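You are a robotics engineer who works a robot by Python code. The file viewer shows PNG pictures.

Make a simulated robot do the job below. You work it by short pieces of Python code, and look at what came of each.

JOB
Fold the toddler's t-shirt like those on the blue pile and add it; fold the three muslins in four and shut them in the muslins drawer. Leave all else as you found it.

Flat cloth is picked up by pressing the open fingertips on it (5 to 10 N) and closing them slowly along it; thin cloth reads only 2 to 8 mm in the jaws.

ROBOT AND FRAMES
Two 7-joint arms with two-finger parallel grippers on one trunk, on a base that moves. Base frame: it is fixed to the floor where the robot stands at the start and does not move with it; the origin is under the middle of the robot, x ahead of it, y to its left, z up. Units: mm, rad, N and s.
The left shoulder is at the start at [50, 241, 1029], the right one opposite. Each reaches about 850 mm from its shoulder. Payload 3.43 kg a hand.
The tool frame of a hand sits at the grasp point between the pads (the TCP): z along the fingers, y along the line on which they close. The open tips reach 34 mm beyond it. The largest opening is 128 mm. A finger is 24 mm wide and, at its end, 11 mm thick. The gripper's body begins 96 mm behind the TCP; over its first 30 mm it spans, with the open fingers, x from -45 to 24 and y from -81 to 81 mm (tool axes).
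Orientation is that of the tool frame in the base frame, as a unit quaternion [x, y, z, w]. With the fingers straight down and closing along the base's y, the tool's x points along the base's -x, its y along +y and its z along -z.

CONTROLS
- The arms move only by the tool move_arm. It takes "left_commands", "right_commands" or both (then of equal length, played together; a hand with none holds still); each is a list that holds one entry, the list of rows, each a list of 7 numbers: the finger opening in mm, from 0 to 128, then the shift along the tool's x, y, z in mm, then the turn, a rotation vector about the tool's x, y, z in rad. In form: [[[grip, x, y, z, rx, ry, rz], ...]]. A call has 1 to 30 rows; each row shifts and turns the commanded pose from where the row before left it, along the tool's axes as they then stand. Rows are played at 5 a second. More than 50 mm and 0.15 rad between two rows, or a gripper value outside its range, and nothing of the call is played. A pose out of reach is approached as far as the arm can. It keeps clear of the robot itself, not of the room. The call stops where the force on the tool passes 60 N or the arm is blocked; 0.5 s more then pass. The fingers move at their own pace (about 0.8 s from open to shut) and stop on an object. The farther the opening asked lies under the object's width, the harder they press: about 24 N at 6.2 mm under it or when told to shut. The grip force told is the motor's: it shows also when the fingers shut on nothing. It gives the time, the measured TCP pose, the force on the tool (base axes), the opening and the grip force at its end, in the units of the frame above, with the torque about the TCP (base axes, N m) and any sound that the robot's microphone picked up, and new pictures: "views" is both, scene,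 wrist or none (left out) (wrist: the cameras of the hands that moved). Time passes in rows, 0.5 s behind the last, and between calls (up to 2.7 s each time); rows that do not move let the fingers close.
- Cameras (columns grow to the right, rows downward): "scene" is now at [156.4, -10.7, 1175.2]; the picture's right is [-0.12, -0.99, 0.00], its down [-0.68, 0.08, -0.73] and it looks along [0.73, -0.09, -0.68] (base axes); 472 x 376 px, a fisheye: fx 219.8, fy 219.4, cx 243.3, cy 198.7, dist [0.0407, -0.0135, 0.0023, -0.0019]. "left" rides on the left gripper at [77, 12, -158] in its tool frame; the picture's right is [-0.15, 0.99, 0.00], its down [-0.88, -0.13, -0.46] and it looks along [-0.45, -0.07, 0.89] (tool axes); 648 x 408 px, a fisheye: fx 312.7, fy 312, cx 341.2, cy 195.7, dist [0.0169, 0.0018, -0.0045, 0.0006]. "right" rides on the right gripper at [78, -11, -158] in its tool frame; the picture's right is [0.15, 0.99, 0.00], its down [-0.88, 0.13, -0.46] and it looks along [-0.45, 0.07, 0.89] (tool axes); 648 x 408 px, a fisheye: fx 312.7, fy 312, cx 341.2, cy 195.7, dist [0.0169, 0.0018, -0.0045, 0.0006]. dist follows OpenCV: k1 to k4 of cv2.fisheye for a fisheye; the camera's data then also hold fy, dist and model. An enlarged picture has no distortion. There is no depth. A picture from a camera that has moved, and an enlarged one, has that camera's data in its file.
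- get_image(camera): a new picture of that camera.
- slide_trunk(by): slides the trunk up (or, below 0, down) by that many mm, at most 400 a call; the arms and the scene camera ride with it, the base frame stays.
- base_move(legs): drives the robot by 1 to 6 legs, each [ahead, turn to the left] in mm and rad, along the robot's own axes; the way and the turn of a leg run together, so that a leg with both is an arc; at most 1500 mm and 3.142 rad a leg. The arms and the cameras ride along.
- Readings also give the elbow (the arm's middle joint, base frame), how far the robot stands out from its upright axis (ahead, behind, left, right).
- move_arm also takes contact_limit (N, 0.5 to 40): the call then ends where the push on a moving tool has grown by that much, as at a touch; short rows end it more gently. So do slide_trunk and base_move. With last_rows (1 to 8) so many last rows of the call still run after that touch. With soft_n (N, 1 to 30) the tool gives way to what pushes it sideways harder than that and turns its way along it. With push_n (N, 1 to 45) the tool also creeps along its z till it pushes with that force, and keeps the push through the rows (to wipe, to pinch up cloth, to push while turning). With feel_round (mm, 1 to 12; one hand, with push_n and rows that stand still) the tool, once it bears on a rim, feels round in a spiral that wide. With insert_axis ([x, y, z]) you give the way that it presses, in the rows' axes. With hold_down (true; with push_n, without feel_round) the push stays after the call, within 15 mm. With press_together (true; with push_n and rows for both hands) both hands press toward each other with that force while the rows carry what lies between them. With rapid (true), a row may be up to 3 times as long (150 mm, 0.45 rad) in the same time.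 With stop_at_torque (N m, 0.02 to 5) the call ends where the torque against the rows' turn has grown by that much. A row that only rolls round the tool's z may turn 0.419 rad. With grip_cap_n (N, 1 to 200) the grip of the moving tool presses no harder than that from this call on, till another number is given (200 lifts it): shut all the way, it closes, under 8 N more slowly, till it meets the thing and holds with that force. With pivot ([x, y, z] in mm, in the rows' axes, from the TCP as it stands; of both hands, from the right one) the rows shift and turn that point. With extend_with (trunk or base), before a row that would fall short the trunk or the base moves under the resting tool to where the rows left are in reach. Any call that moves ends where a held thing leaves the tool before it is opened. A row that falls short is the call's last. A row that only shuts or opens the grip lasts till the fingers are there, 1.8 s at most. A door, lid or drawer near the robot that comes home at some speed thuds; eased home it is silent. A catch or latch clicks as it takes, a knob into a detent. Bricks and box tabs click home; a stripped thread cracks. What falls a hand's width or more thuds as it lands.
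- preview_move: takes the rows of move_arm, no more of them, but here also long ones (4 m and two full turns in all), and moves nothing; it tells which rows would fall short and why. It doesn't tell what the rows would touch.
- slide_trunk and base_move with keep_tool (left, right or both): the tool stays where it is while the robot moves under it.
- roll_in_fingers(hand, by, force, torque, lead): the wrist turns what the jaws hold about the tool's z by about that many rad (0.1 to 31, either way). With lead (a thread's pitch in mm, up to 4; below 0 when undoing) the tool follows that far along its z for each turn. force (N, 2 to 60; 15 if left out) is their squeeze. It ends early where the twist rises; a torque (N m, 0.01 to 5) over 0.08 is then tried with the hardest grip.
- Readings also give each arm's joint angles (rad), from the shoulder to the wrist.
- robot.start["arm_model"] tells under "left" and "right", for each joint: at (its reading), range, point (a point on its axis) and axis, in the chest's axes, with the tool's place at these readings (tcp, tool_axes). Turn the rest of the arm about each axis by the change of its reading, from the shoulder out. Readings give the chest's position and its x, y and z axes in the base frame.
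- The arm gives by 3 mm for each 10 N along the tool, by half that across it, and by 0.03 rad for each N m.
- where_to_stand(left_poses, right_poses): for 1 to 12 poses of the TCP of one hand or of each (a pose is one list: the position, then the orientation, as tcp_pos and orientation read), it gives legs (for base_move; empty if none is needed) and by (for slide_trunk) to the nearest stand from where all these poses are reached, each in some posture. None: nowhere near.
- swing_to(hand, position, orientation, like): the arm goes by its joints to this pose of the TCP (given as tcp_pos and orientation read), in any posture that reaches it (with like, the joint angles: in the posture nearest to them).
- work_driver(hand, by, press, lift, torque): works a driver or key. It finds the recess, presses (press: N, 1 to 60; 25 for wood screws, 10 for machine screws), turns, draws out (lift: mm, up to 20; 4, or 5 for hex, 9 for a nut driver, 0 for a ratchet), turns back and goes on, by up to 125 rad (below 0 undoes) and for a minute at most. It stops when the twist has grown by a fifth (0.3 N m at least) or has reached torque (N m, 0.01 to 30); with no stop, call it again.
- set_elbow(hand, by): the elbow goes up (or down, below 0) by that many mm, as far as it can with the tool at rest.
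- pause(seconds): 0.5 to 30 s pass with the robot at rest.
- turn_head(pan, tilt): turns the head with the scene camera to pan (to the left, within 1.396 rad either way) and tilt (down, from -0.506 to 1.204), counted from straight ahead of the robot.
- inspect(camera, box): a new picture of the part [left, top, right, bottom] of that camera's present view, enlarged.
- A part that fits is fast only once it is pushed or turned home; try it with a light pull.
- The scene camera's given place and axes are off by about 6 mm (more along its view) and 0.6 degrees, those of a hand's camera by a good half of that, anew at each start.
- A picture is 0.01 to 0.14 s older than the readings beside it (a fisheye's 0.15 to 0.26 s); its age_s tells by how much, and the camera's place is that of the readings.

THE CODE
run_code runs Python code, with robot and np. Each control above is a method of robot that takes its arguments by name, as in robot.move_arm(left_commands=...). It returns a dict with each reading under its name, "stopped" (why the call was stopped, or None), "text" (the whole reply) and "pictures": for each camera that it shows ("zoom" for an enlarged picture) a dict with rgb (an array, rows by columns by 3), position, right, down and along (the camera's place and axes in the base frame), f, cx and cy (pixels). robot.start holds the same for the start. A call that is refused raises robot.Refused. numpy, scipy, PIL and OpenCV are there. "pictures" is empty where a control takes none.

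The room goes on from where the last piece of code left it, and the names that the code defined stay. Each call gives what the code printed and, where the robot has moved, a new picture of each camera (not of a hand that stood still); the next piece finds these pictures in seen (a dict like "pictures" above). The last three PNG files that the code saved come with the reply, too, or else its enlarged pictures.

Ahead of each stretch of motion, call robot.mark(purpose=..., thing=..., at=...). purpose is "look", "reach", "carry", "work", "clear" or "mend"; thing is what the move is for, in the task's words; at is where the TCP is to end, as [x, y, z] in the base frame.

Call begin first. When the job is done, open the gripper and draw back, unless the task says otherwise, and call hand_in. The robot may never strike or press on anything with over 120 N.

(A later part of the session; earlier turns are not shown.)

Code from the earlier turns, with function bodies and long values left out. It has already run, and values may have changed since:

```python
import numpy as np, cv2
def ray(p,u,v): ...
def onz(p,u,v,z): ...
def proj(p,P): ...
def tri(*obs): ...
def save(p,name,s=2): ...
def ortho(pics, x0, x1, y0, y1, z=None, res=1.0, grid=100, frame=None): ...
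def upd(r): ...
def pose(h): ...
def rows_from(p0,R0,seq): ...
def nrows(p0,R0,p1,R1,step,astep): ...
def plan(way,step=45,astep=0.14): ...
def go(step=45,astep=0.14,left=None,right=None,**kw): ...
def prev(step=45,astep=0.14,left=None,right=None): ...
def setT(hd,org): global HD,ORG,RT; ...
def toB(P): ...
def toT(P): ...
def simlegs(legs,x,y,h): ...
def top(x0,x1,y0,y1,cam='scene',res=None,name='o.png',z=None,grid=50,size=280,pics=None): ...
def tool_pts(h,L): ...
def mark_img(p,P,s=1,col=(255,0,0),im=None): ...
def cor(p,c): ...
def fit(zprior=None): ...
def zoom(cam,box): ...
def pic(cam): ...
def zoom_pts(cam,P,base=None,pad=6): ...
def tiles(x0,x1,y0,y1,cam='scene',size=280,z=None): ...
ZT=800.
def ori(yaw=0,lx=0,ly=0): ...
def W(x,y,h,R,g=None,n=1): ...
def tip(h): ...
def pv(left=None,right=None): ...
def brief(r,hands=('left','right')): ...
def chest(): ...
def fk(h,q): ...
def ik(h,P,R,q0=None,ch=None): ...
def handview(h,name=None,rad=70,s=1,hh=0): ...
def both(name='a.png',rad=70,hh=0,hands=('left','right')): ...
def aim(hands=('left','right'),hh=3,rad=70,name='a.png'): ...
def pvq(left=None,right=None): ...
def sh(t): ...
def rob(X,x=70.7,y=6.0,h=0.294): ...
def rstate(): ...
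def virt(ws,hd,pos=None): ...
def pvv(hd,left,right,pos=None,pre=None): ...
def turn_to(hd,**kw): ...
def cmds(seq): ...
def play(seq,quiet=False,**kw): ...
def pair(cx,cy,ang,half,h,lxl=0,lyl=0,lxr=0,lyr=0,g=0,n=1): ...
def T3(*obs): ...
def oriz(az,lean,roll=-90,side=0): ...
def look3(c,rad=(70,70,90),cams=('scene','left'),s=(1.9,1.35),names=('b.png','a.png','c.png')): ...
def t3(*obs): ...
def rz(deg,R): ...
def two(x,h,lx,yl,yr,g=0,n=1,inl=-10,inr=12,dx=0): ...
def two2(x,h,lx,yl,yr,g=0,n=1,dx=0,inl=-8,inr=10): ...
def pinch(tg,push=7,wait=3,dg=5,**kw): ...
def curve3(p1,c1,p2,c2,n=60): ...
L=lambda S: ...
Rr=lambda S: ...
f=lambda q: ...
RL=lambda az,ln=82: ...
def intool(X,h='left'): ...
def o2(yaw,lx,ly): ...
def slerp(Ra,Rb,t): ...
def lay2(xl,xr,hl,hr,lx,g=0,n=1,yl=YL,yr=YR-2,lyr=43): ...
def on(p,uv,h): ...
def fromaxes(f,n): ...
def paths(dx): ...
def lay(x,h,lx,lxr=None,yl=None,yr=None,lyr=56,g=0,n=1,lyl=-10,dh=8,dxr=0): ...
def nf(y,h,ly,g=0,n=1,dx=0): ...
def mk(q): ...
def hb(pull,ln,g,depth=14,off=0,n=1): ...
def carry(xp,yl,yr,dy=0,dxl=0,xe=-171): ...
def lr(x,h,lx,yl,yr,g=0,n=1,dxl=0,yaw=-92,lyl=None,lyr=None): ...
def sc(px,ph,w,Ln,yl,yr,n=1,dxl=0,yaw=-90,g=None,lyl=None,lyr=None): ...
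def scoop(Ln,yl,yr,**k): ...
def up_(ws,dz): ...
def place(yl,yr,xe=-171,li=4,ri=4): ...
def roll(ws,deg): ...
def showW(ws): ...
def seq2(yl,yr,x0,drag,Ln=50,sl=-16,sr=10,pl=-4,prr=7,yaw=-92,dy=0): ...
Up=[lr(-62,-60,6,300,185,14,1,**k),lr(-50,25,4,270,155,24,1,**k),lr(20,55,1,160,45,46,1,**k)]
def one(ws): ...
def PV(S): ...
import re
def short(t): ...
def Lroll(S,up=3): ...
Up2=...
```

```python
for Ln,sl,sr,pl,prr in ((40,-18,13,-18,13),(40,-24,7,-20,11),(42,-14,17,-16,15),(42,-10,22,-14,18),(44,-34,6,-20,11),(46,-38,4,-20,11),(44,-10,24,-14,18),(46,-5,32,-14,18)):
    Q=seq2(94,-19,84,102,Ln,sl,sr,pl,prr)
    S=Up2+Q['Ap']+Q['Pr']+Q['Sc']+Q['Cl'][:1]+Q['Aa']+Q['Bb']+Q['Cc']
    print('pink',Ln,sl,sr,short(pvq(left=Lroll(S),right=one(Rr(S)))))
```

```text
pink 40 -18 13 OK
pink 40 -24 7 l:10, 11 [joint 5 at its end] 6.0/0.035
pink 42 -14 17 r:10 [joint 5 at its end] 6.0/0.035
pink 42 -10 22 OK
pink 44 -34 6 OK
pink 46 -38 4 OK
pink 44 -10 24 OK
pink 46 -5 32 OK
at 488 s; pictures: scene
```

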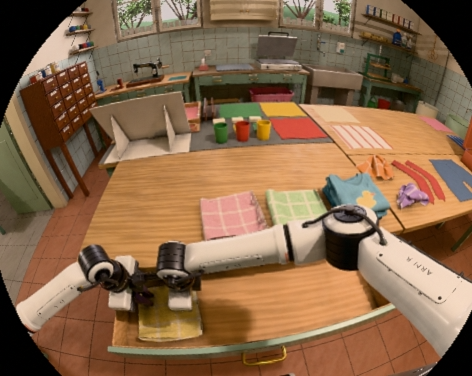

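```python
def l2(x,h,lx,yl,yr,g=0,n=1,dxl=0,lyl=-18,lyr=13,rl=180):
    return roll([W(x+dxl,yl,h,o2(-90,lx,lyl),g,n)],rl)[0],W(x,yr,h,o2(-90,lx,lyr),g,n)
def s2(px,ph,w,Ln,yl,yr,n=1,g=None,**k):
    a=np.radians(Ln); return l2(px+np.cos(a)*w/2,ph+np.sin(a)*w/2,Ln,yl,yr,w if g is None else g,n,**k)
def seq3(yl,yr,x0,drag,Ln,lyl,lyr,dxl=0,dy=0,low=-46,wide=96):
    k=dict(lyl=lyl,lyr=lyr)
    Ap=[l2(x0,36,-1,yl,yr,52,1,**k),l2(x0,20,-2,yl,yr,52,1,**k)]
    Pr=[l2(x0,11,-2,yl,yr,52,2,**k),l2(x0,11,-2,yl,yr,52,2,**k),l2(x0-drag,11,-2,yl,yr,52,9,dxl=dxl,**k)]
    Sc=[l2(x0-drag-8,30,10,yl,yr,58,1,**k),s2(-66,4,72,Ln*.75,yl,yr,**k),s2(-58,low+8,wide-6,Ln,yl,yr,**k),s2(-14,low,wide,Ln,yl,yr,**k)]
    Cl=[s2(-13,low/2,wide*.6,Ln,yl,yr,n=3,**k),s2(-13,-3,26,Ln,yl,yr,n=3,**k),s2(-13,1,6,Ln,yl,yr,g=0,n=2,**k),s2(-13,1,6,Ln,yl,yr,g=0,n=2,**k)]
    yl2,yr2=yl+dy+1,yr+dy-1
    Aa=[l2(-12,60,Ln-5,yl,yr,**k),l2(-10,122,30,yl+dy/2,yr+dy/2,**k),l2(-34,150,24,yl2,yr2,**k),l2(-24,62,22,yl2,yr2,**k)]
    Bb=[l2(xx,h,lx,yl2,yr2,**k) for xx,h,lx in ((-23,26,23),(-50,-2,24),(-82,-38,24),(-110,-76,23),(-124,-100,22))]
    Cc=[l2(-126,-99,22,yl2,yr2,18,3,**k),l2(-148,-84,17,yl2,yr2,18,2,**k),l2(-160,-48,10,yl2,yr2,18,2,**k)]
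    return dict(Ap=Ap,Pr=Pr,Sc=Sc,Cl=Cl,Aa=Aa,Bb=Bb,Cc=Cc)
Q=seq3(94,-18,80,100,40,-18,13,dxl=4)
Up=[l2(-60,-70,7,302,186,14,1,lyl=-4,lyr=7,rl=0),l2(-52,28,4,296,140,24,1,lyl=-6,lyr=9,rl=15),l2(-5,58,2,250,50,40,1,lyl=-12,lyr=12,rl=90),l2(50,56,0,150,-8,52,1,lyl=-17,lyr=13,rl=160)]
S=Up+Q['Ap']+Q['Pr'][1:]+Q['Sc']+Q['Cl'][:2]+Q['Aa']+Q['Bb']+Q['Cc']
print(len(S),PV(S))
```

```text
26 every row is in reach
at 488 s; pictures: scene
```

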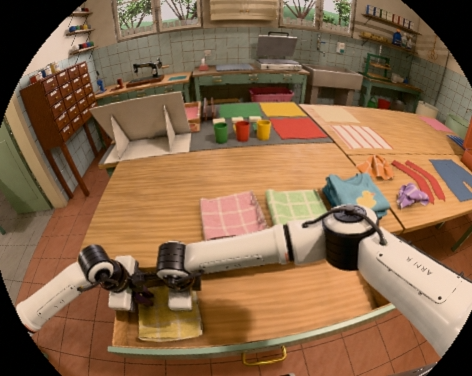

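```python
S=Up+Q['Ap']
sq=plan(dict(left=L(S),right=Rr(S)),45,0.148); print({h:len(v) for h,v in sq.items()})
robot.mark(purpose='reach',thing='pink muslin',at=[float(v) for v in S[-1][1][0]])
r=go(left=L(S),right=Rr(S),step=45,astep=0.148)
aim(hh=4,rad=80)
top(0,290,-120,180,name='b.png',z=ZT+3);
```

```text
{'left': 26, 'right': 26}
t=493.9 stopped=None
  left tip=[77.8 92.7 21.7] F=[ 0.3 -0.5  0.3] w=52.5 gf=0.1 q=[ 1.16  0.3  -1.09  1.23 -1.83  1.53 -0.73]
  right tip=[ 78.8 -19.   24.2] F=[-0.1  0.2 -0.3] w=51.1 gf=0.1 q=[ 1.39  0.39 -1.47  1.2  -1.56  1.41 -0.8 ]
at 494 s; pictures: scene, right, left, a.png, b.png
```

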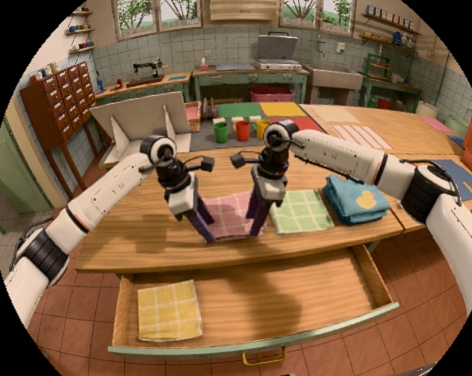

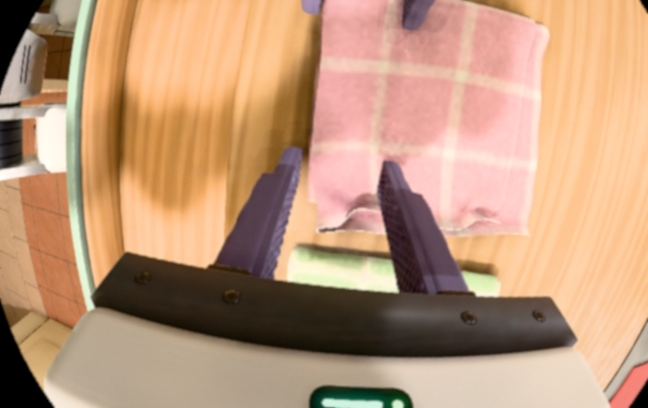

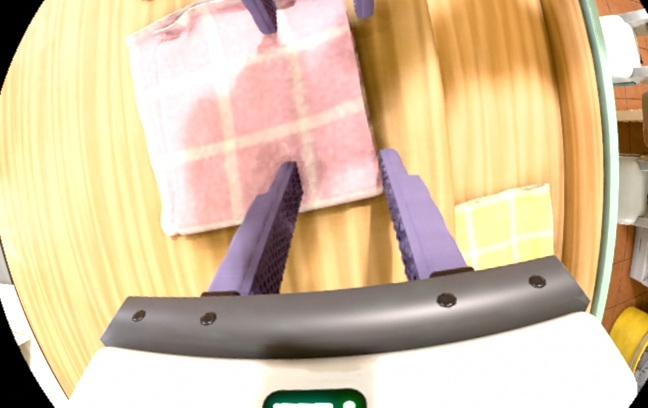

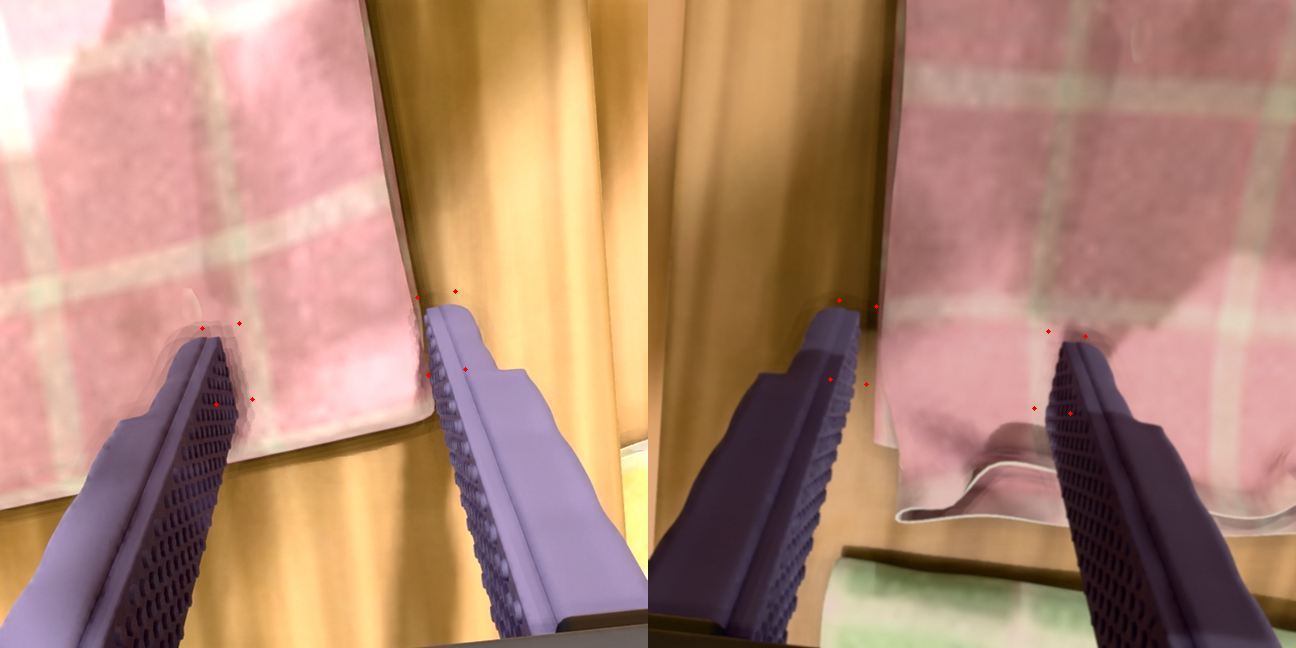

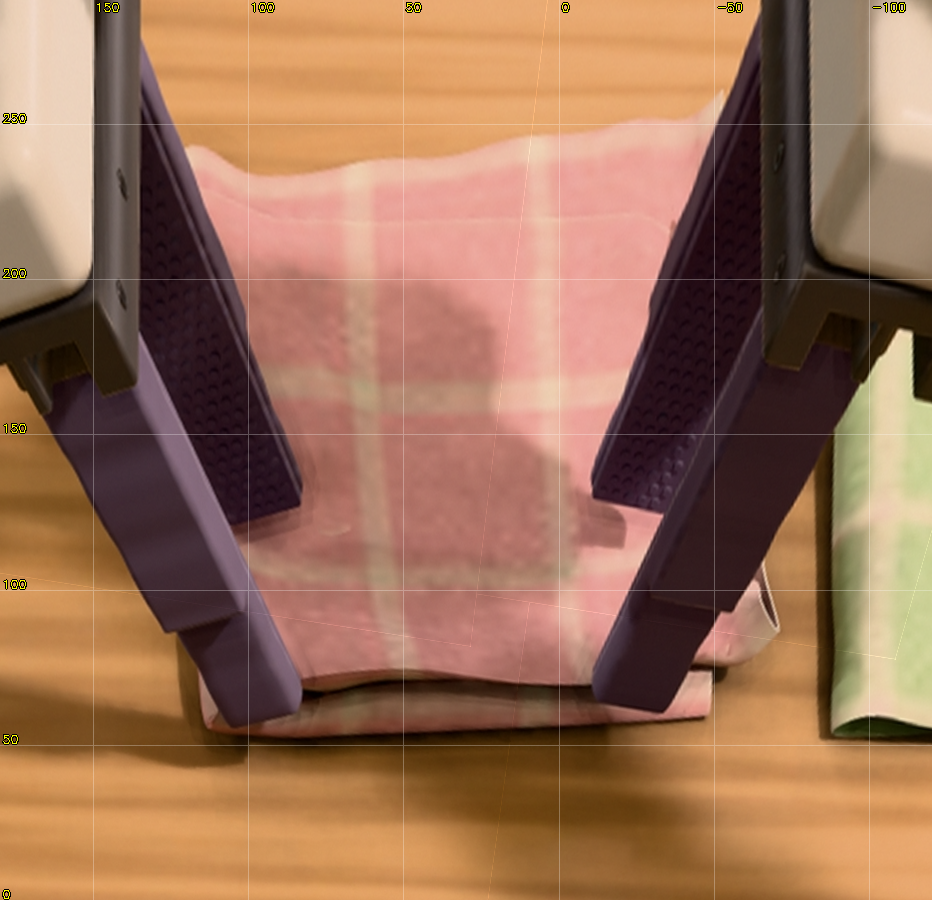

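```python
S=Q['Pr']
robot.mark(purpose='carry',thing='pink muslin',at=[float(v) for v in S[-1][1][0]])
r=go(left=L(S),right=Rr(S),step=25,push_n=4)
both(rad=110,hh=3,name='a.png');
top(-100,190,-120,180,name='b.png',z=ZT+3);
```

```text
t=497.2 stopped=None
  left tip=[-16.5  92.7   7.2] F=[-1.1  0.5  4.1] w=51.3 gf=0.1 q=[ 1.02  0.47 -1.13  1.7  -1.88  1.51 -0.46]
  right tip=[-19.  -15.6   6.2] F=[0.8 0.8 4.4] w=51.4 gf=0.2 q=[ 1.32  0.59 -1.5   1.7  -1.65  1.34 -0.5 ]
at 497 s; pictures: scene, right, left, a.png, b.png
```

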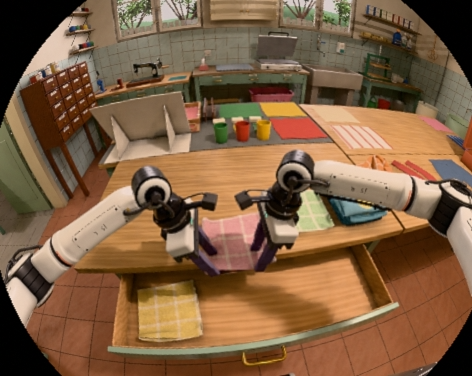

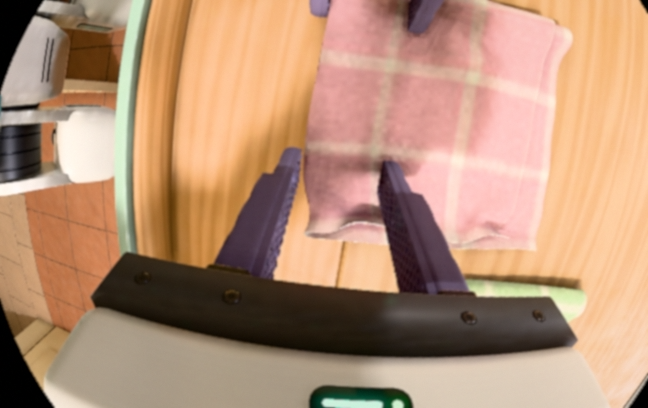

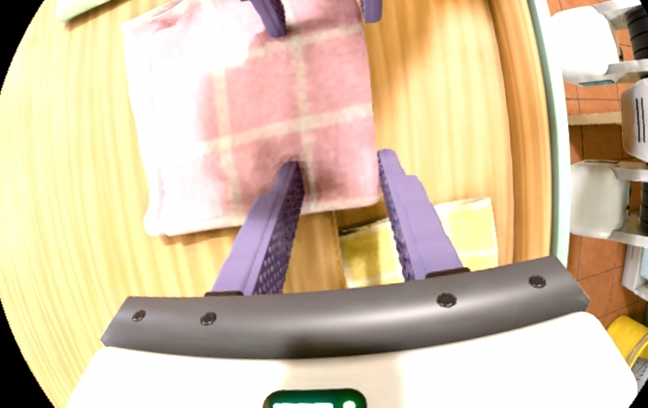

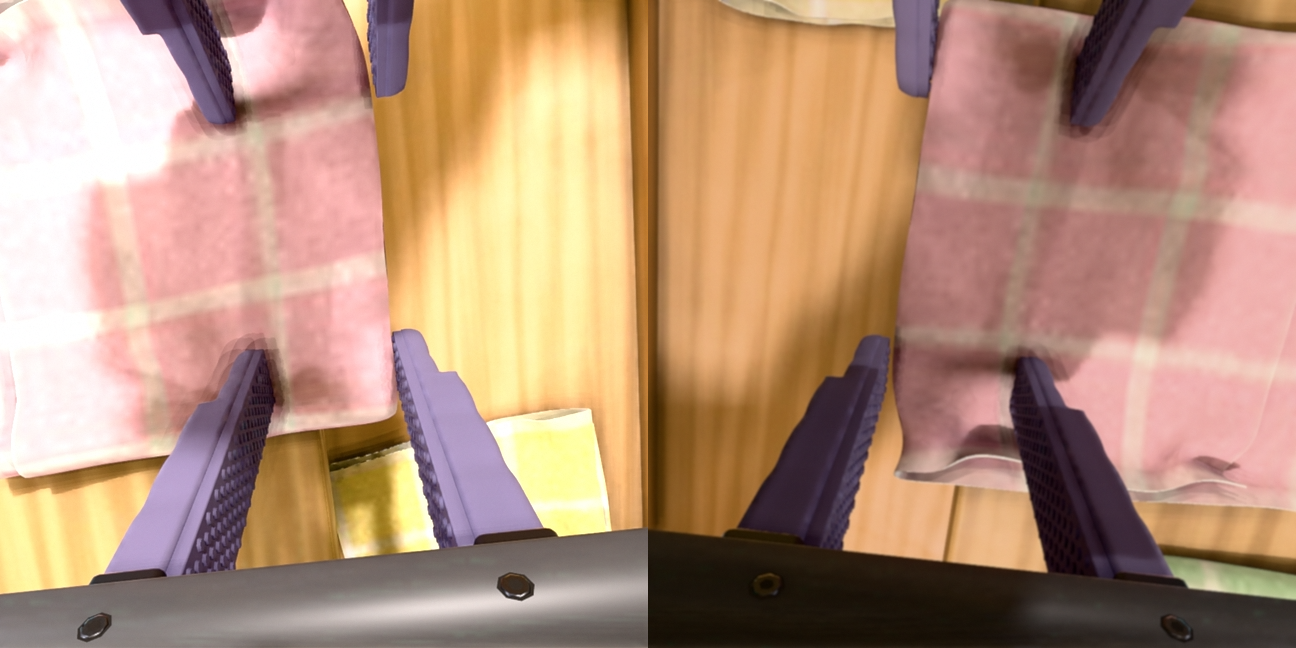

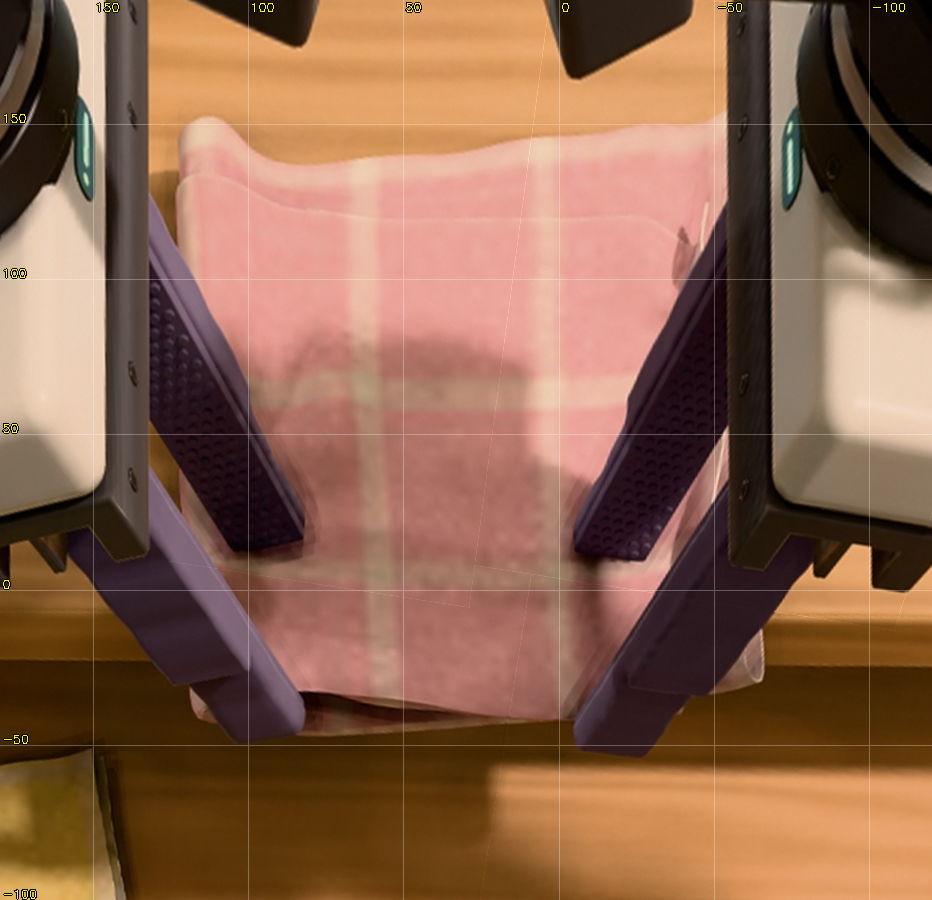

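```python
S=Q['Sc']
robot.mark(purpose='reach',thing='pink muslin',at=[float(v) for v in Q['Cl'][-1][1][0]])
r=go(left=L(S),right=Rr(S),step=25)
both(rad=100,hh=0,name='a.png');
look3((-20,35,0),rad=(70,120,60),cams=('scene',),names=('b.png',));
```

```text
t=499.8 stopped=None
  left tip=[ 22.   95.5 -11.2] F=[-0.3  1.1  0.1] w=98.6 gf=0.0 q=[ 1.07  0.64 -1.61  2.08 -2.77  1.13  0.  ]
  right tip=[ 21.9 -16.7 -14.7] F=[-0.2 -0.5 -0.1] w=96.2 gf=0.0 q=[ 1.15  0.72 -1.68  2.1  -2.75  1.12 -0.02]
at 500 s; pictures: scene, right, left, a.png, b.png
```

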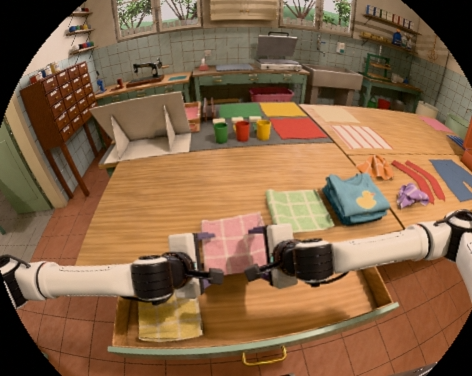

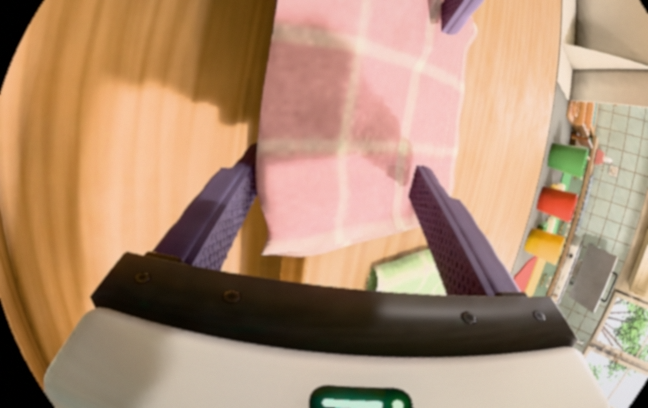

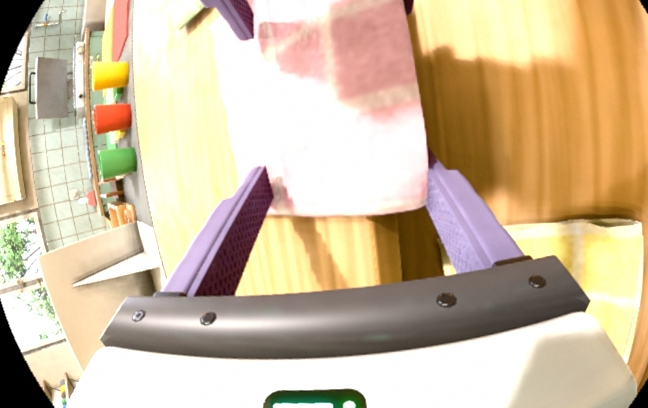

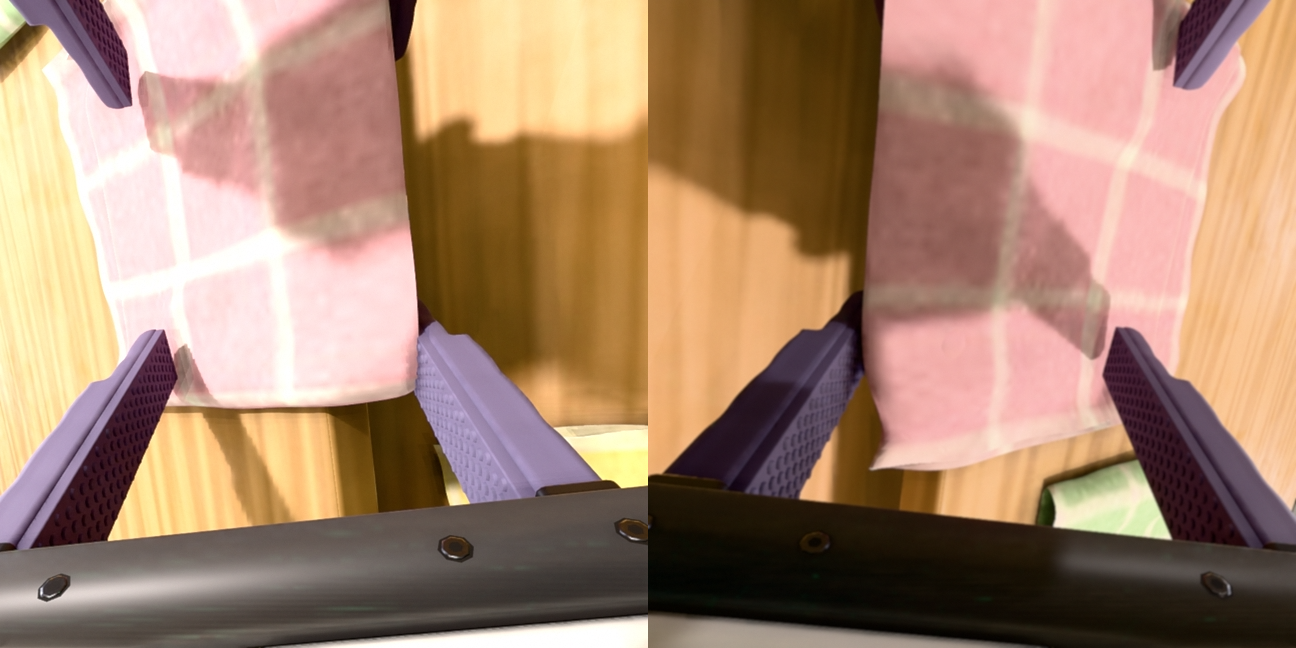

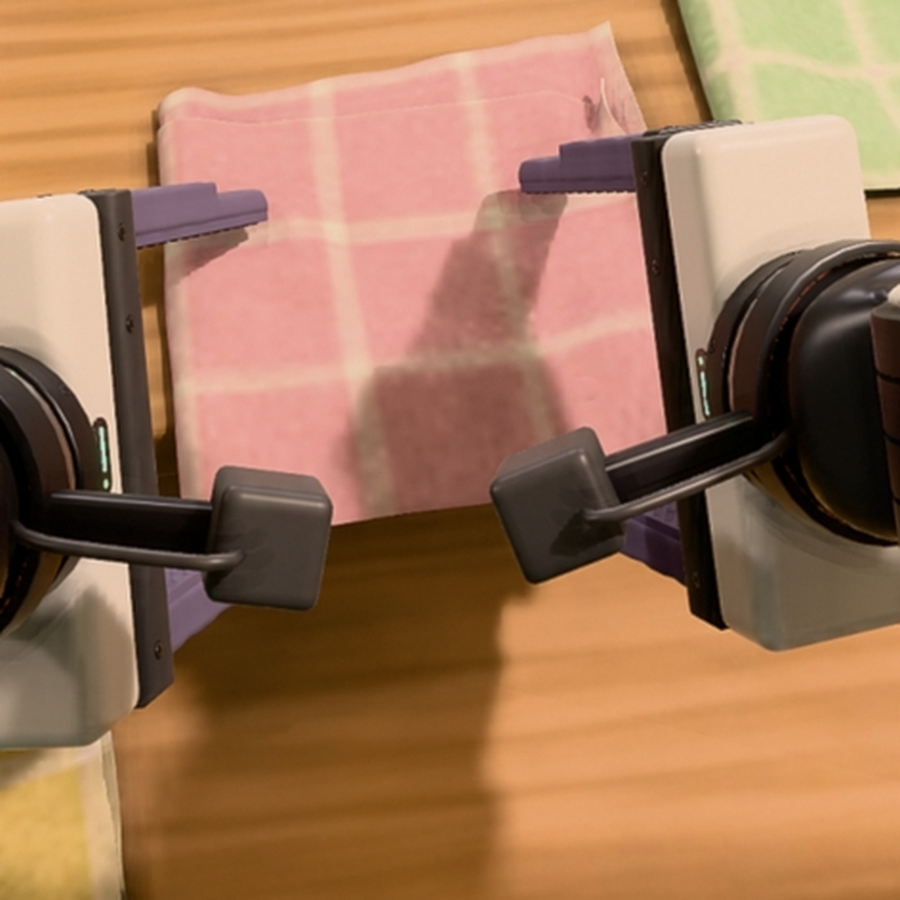

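```python
Q=seq3(90,-17,80,100,40,-18,13,dxl=4)
S=Q['Cl']
r=go(left=L(S),right=Rr(S),step=25)
both(rad=100,hh=0,name='a.png');
look3((-20,35,0),rad=(70,120,60),cams=('scene',),names=('b.png',));
S=Q['Aa']+Q['Bb']+Q['Cc']; print(PV(S))
```

```text
t=501.9 stopped=None
  left tip=[-9.  89.   6.5] F=[0.9 0.3 5.5] w=6.1 gf=8.8 q=[ 1.05  0.63 -1.61  2.2  -2.84  1.25  0.05]
  right tip=[ -8.1 -17.4   6.5] F=[1.5 0.  3.8] w=4.6 gf=23.8 q=[ 1.16  0.76 -1.7   2.25 -2.79  1.21  0.04]
every row is in reach
at 502 s; pictures: scene, right, left, a.png, b.png
```

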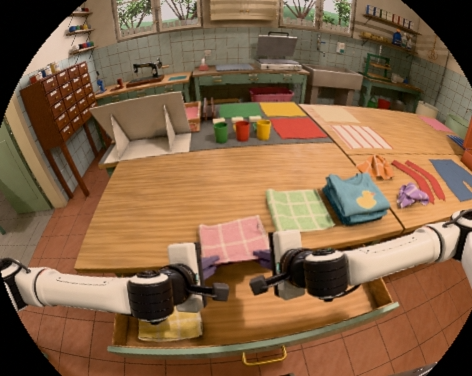

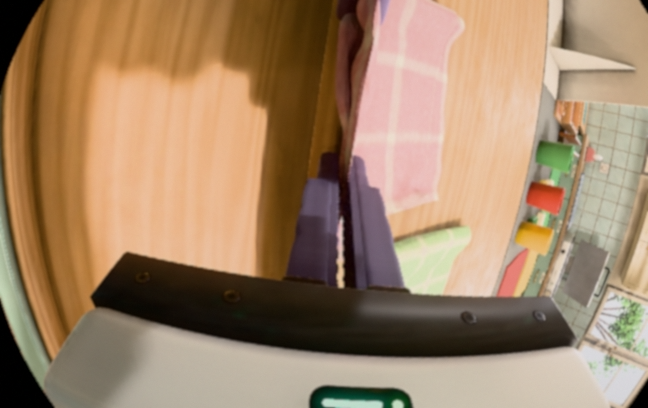

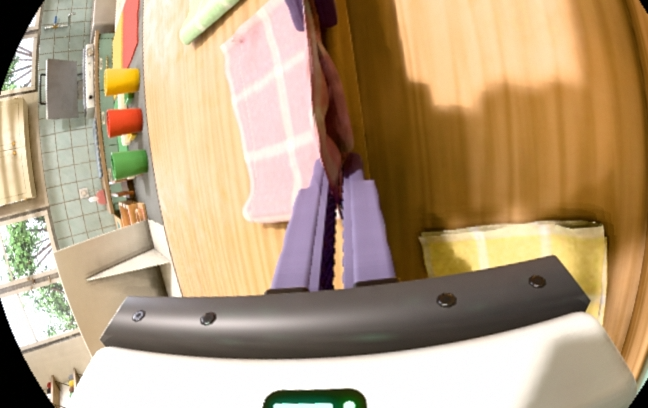

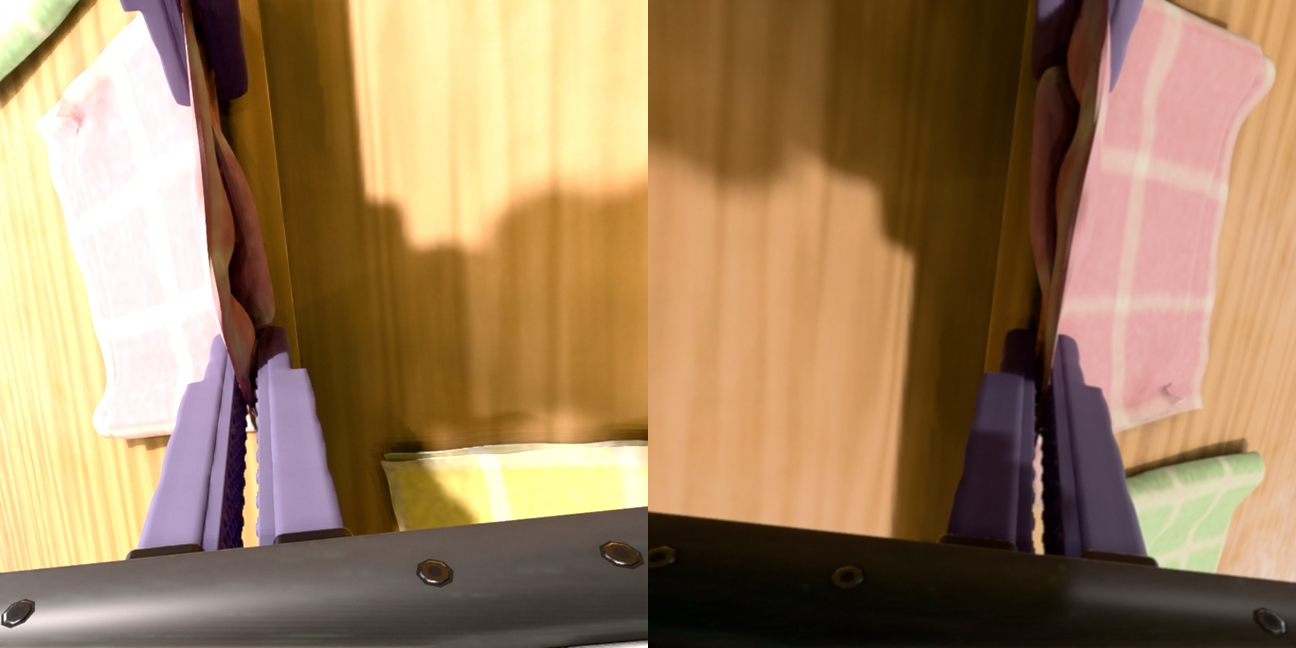

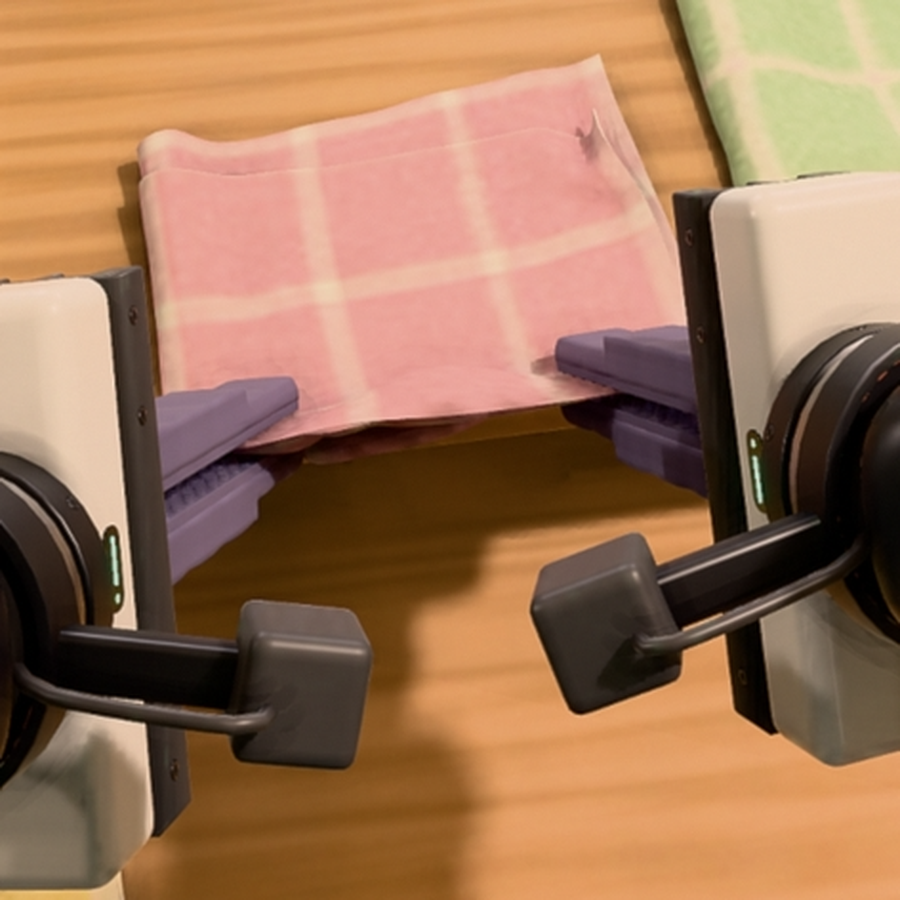

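```python
k=dict(lyl=-18,lyr=13)
Aa=[l2(-10,60,35,89.5,-17.5,**k),l2(-8,116,30,90,-18,**k),l2(-35,146,23,90,-18,**k),l2(-33,118,22,90,-18,**k),l2(-23,55,22,90,-18,**k)]
Bb=[l2(xx,h,lx,90,-18,**k) for xx,h,lx in ((-22,18,23),(-48,-10,24),(-78,-44,24),(-104,-78,23),(-118,-100,22))]
S=Aa+Bb; print(PV(S))
robot.mark(purpose='carry',thing='pink muslin',at=[float(v) for v in Bb[-1][1][0]])
r=go(left=L(S),right=Rr(S),step=21)
both(rad=150,hh=-112,name='a.png');
top(-240,60,-120,180,name='b.png',z=ZT-113);
```

```text
every row is in reach
t=508.2 stopped=None
  left tip=[-122.4   89.1 -102.4] F=[-0.4 -2.3  1.2] w=3.8 gf=24.4 q=[ 0.87  0.61 -1.68  2.16 -2.74  1.22  0.1 ]
  right tip=[-121.6  -19.6 -100.3] F=[-0.2  3.2  2.7] w=3.9 gf=24.4 q=[ 0.99  0.76 -1.79  2.23 -2.7   1.16  0.08]
at 508 s; pictures: scene, right, left, a.png, b.png
```

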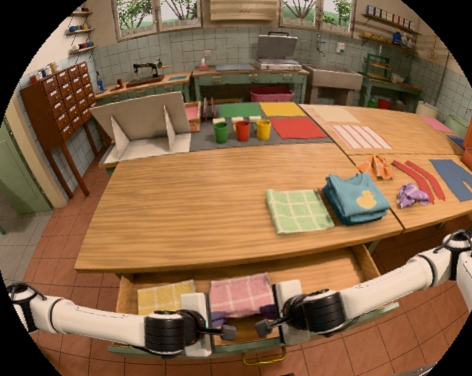

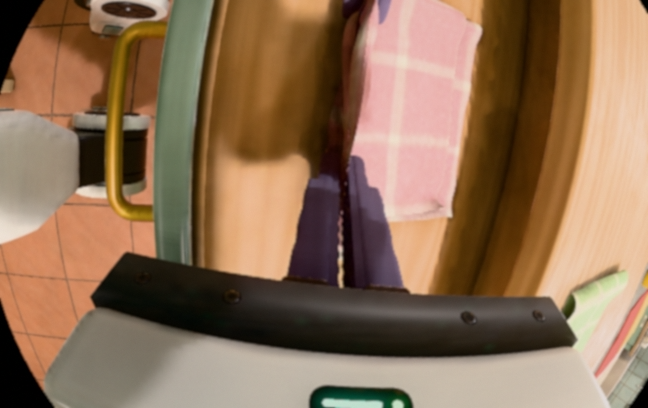

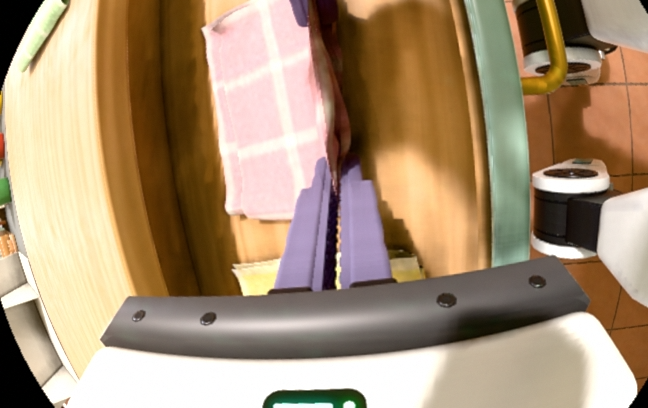

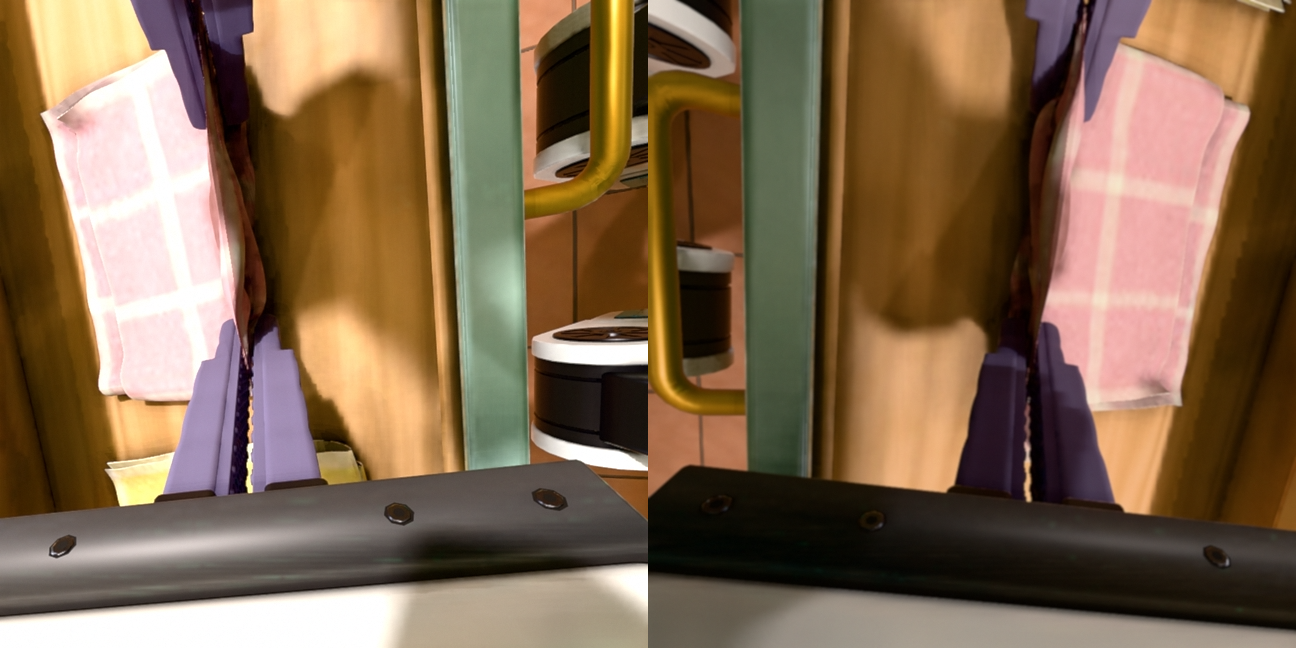

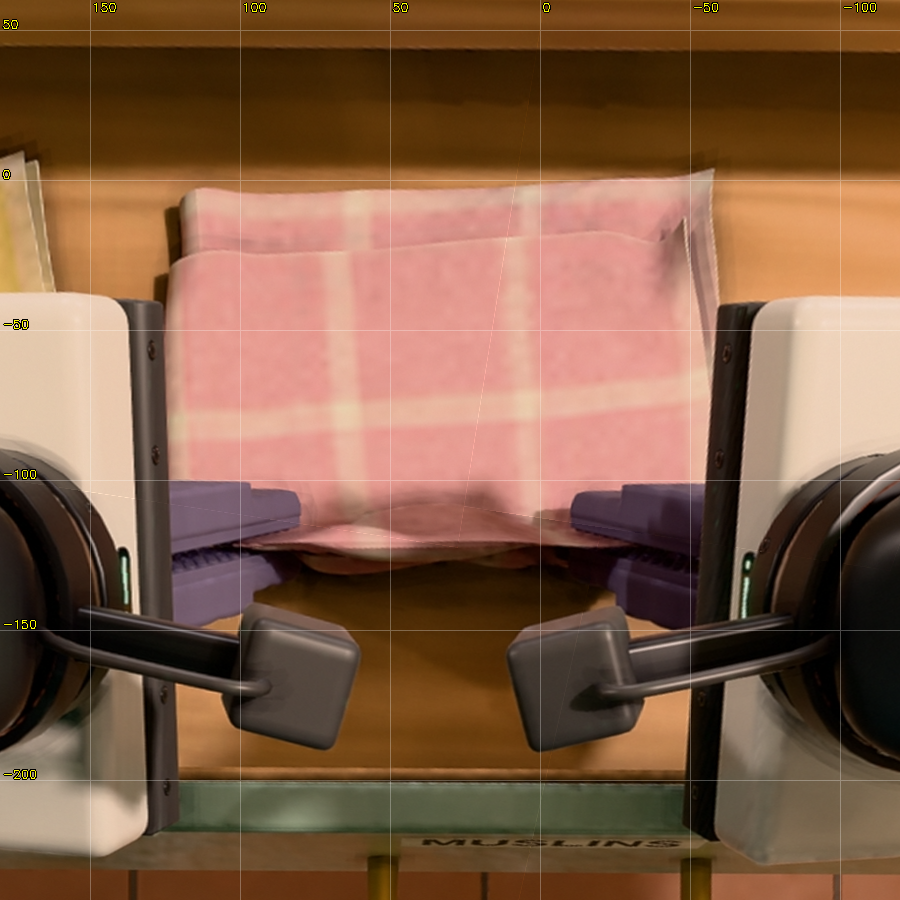

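```python
Cc=[l2(-127,-100,22,89,-18,18,3,**k),l2(-150,-86,17,89,-18,18,2,**k),l2(-165,-56,9,89,-18,18,2,**k),l2(-150,-20,5,80,-30,24,1,**k)]
print(PV(Cc))
robot.mark(purpose='clear',thing='pink muslin',at=[float(v) for v in Cc[-1][1][0]])
r=go(left=L(Cc),right=Rr(Cc),step=21)
both(rad=150,hh=-112,name='a.png');
top(-240,60,-120,180,name='b.png',z=ZT-113);
top(0,290,-400,-40,name='c.png',z=ZT+3);
```

```text
every row is in reach
t=510.6 stopped=None
  left tip=[-149.5   80.4  -21.3] F=[0.7 0.5 0.1] w=23.9 gf=0.1 q=[ 1.05  0.6  -1.49  2.22 -2.14  1.35  0.04]
  right tip=[-151.   -30.   -21.3] F=[-0.  -0.3  1. ] w=24.0 gf=0.0 q=[ 1.2   0.81 -1.61  2.29 -2.02  1.28 -0.1 ]
at 511 s; pictures: scene, right, left, a.png, b.png, c.png
```

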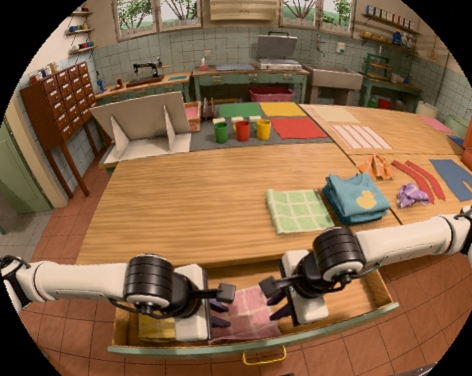

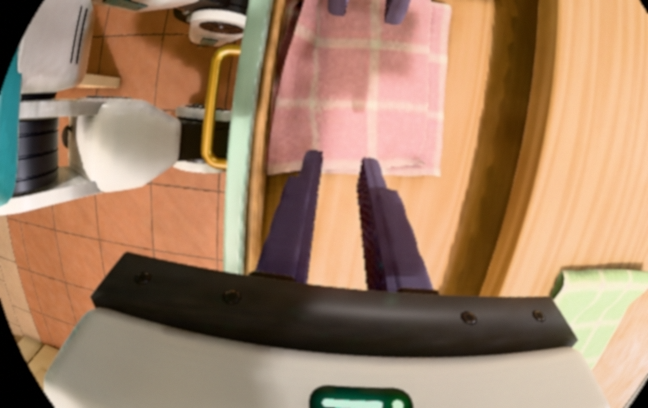

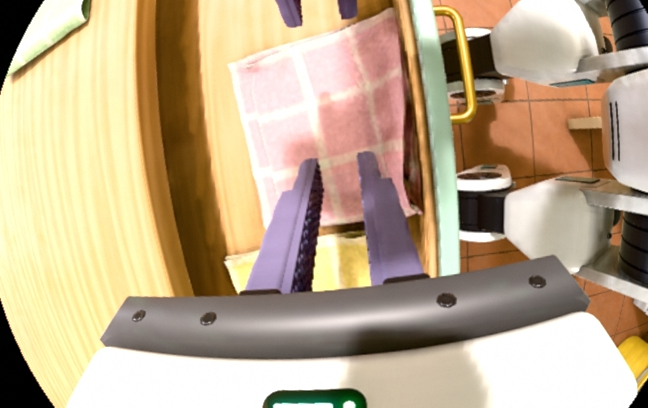

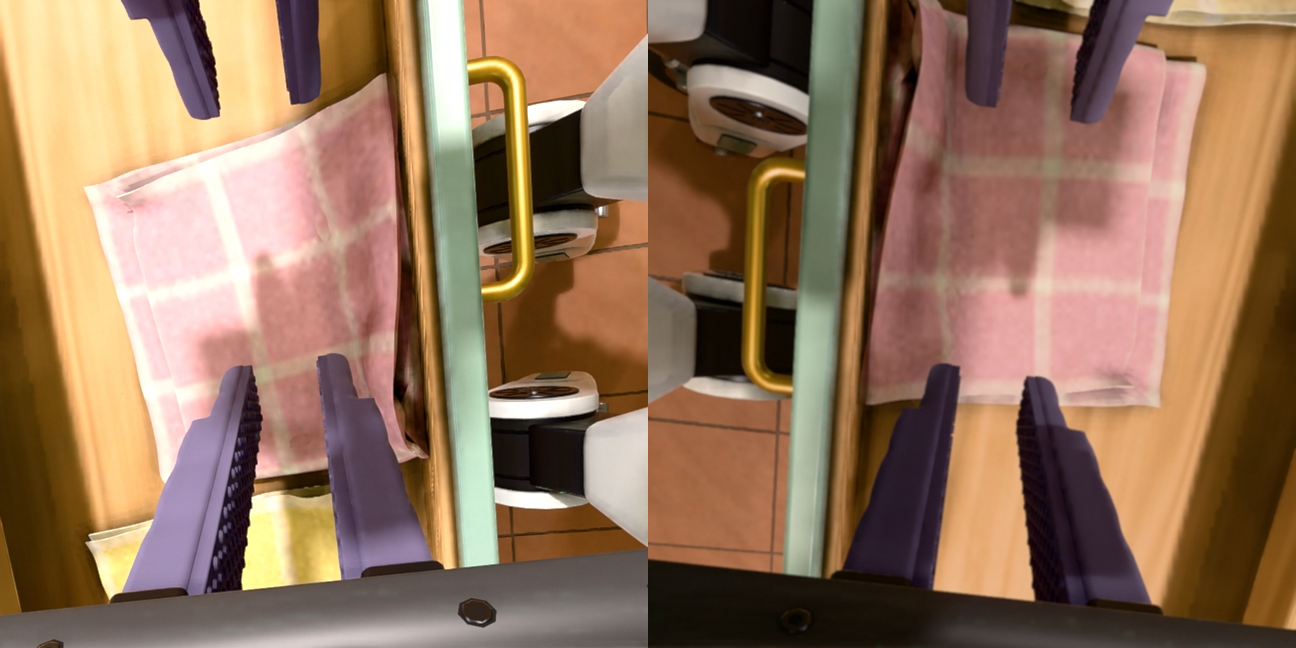

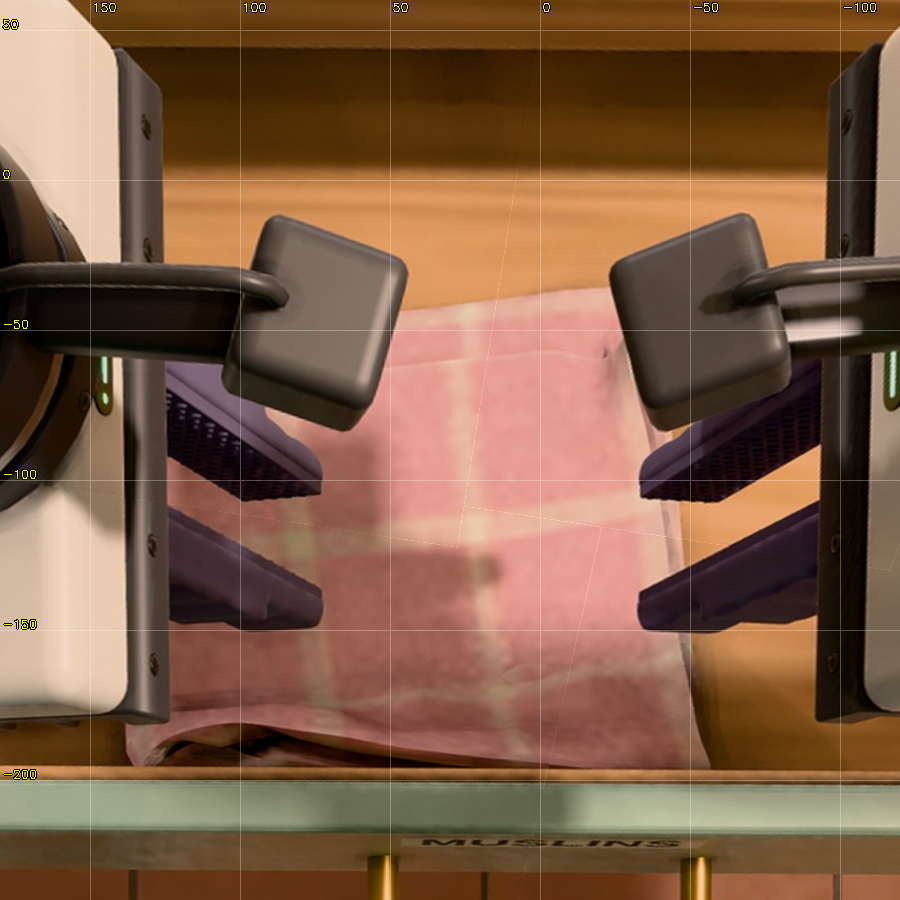

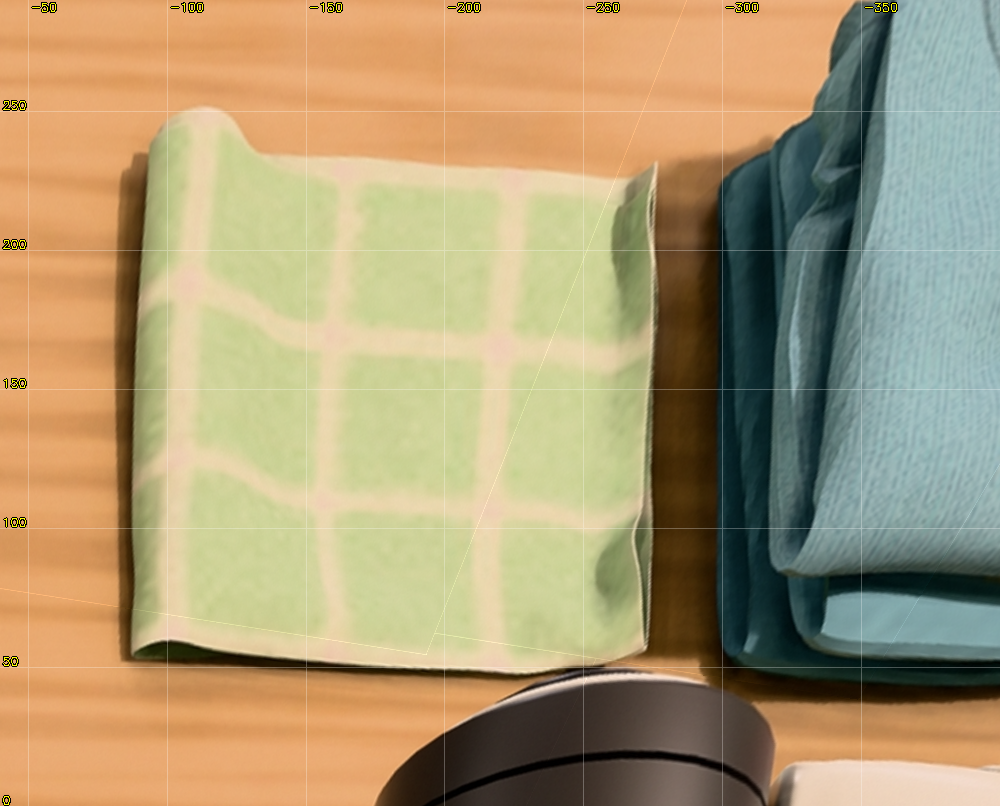

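```python
P1=[l2(-122,-70,5,96,-14,16,1,**k),l2(-116,-98,5,100,-10,16,1,**k)]
P2=[l2(-116,-105,5,100,-10,16,2,**k),l2(-116,-105,5,100,-10,16,3,**k),l2(-68,-105,7,90,-20,16,6,dxl=5,**k)]
print(PV(P1+P2))
robot.mark(purpose='mend',thing='pink muslin',at=[float(v) for v in P2[-1][1][0]])
r=go(left=L(P1),right=Rr(P1),step=25)
r=go(left=L(P2),right=Rr(P2),step=22,push_n=4)
both(rad=150,hh=-112,name='a.png');
top(-240,60,-120,180,name='b.png',z=ZT-113);
```

```text
every row is in reach
t=512.1 stopped=None
  left tip=[-111.7  100.9  -97.8] F=[-0.1 -0.   0.1] w=15.9 gf=0.1 q=[ 0.95  0.64 -1.55  2.01 -2.21  1.15 -0.16]
  right tip=[-116.9  -10.3  -96.9] F=[-0.2  0.7  0.5] w=16.0 gf=0.1 q=[ 1.1   0.69 -1.69  2.03 -2.14  1.14 -0.18]
t=514.8 stopped=None
  left tip=[ -64.4   89.2 -109.8] F=[ 0.5 -0.7 -0.2] w=16.0 gf=0.1 q=[ 0.97  0.56 -1.53  1.83 -2.18  1.11 -0.24]
  right tip=[ -66.6  -18.6 -111.1] F=[0.4 0.1 2.6] w=16.1 gf=0.6 q=[ 1.1   0.66 -1.67  1.87 -2.11  1.08 -0.3 ]
at 515 s; pictures: scene, right, left, a.png, b.png
```

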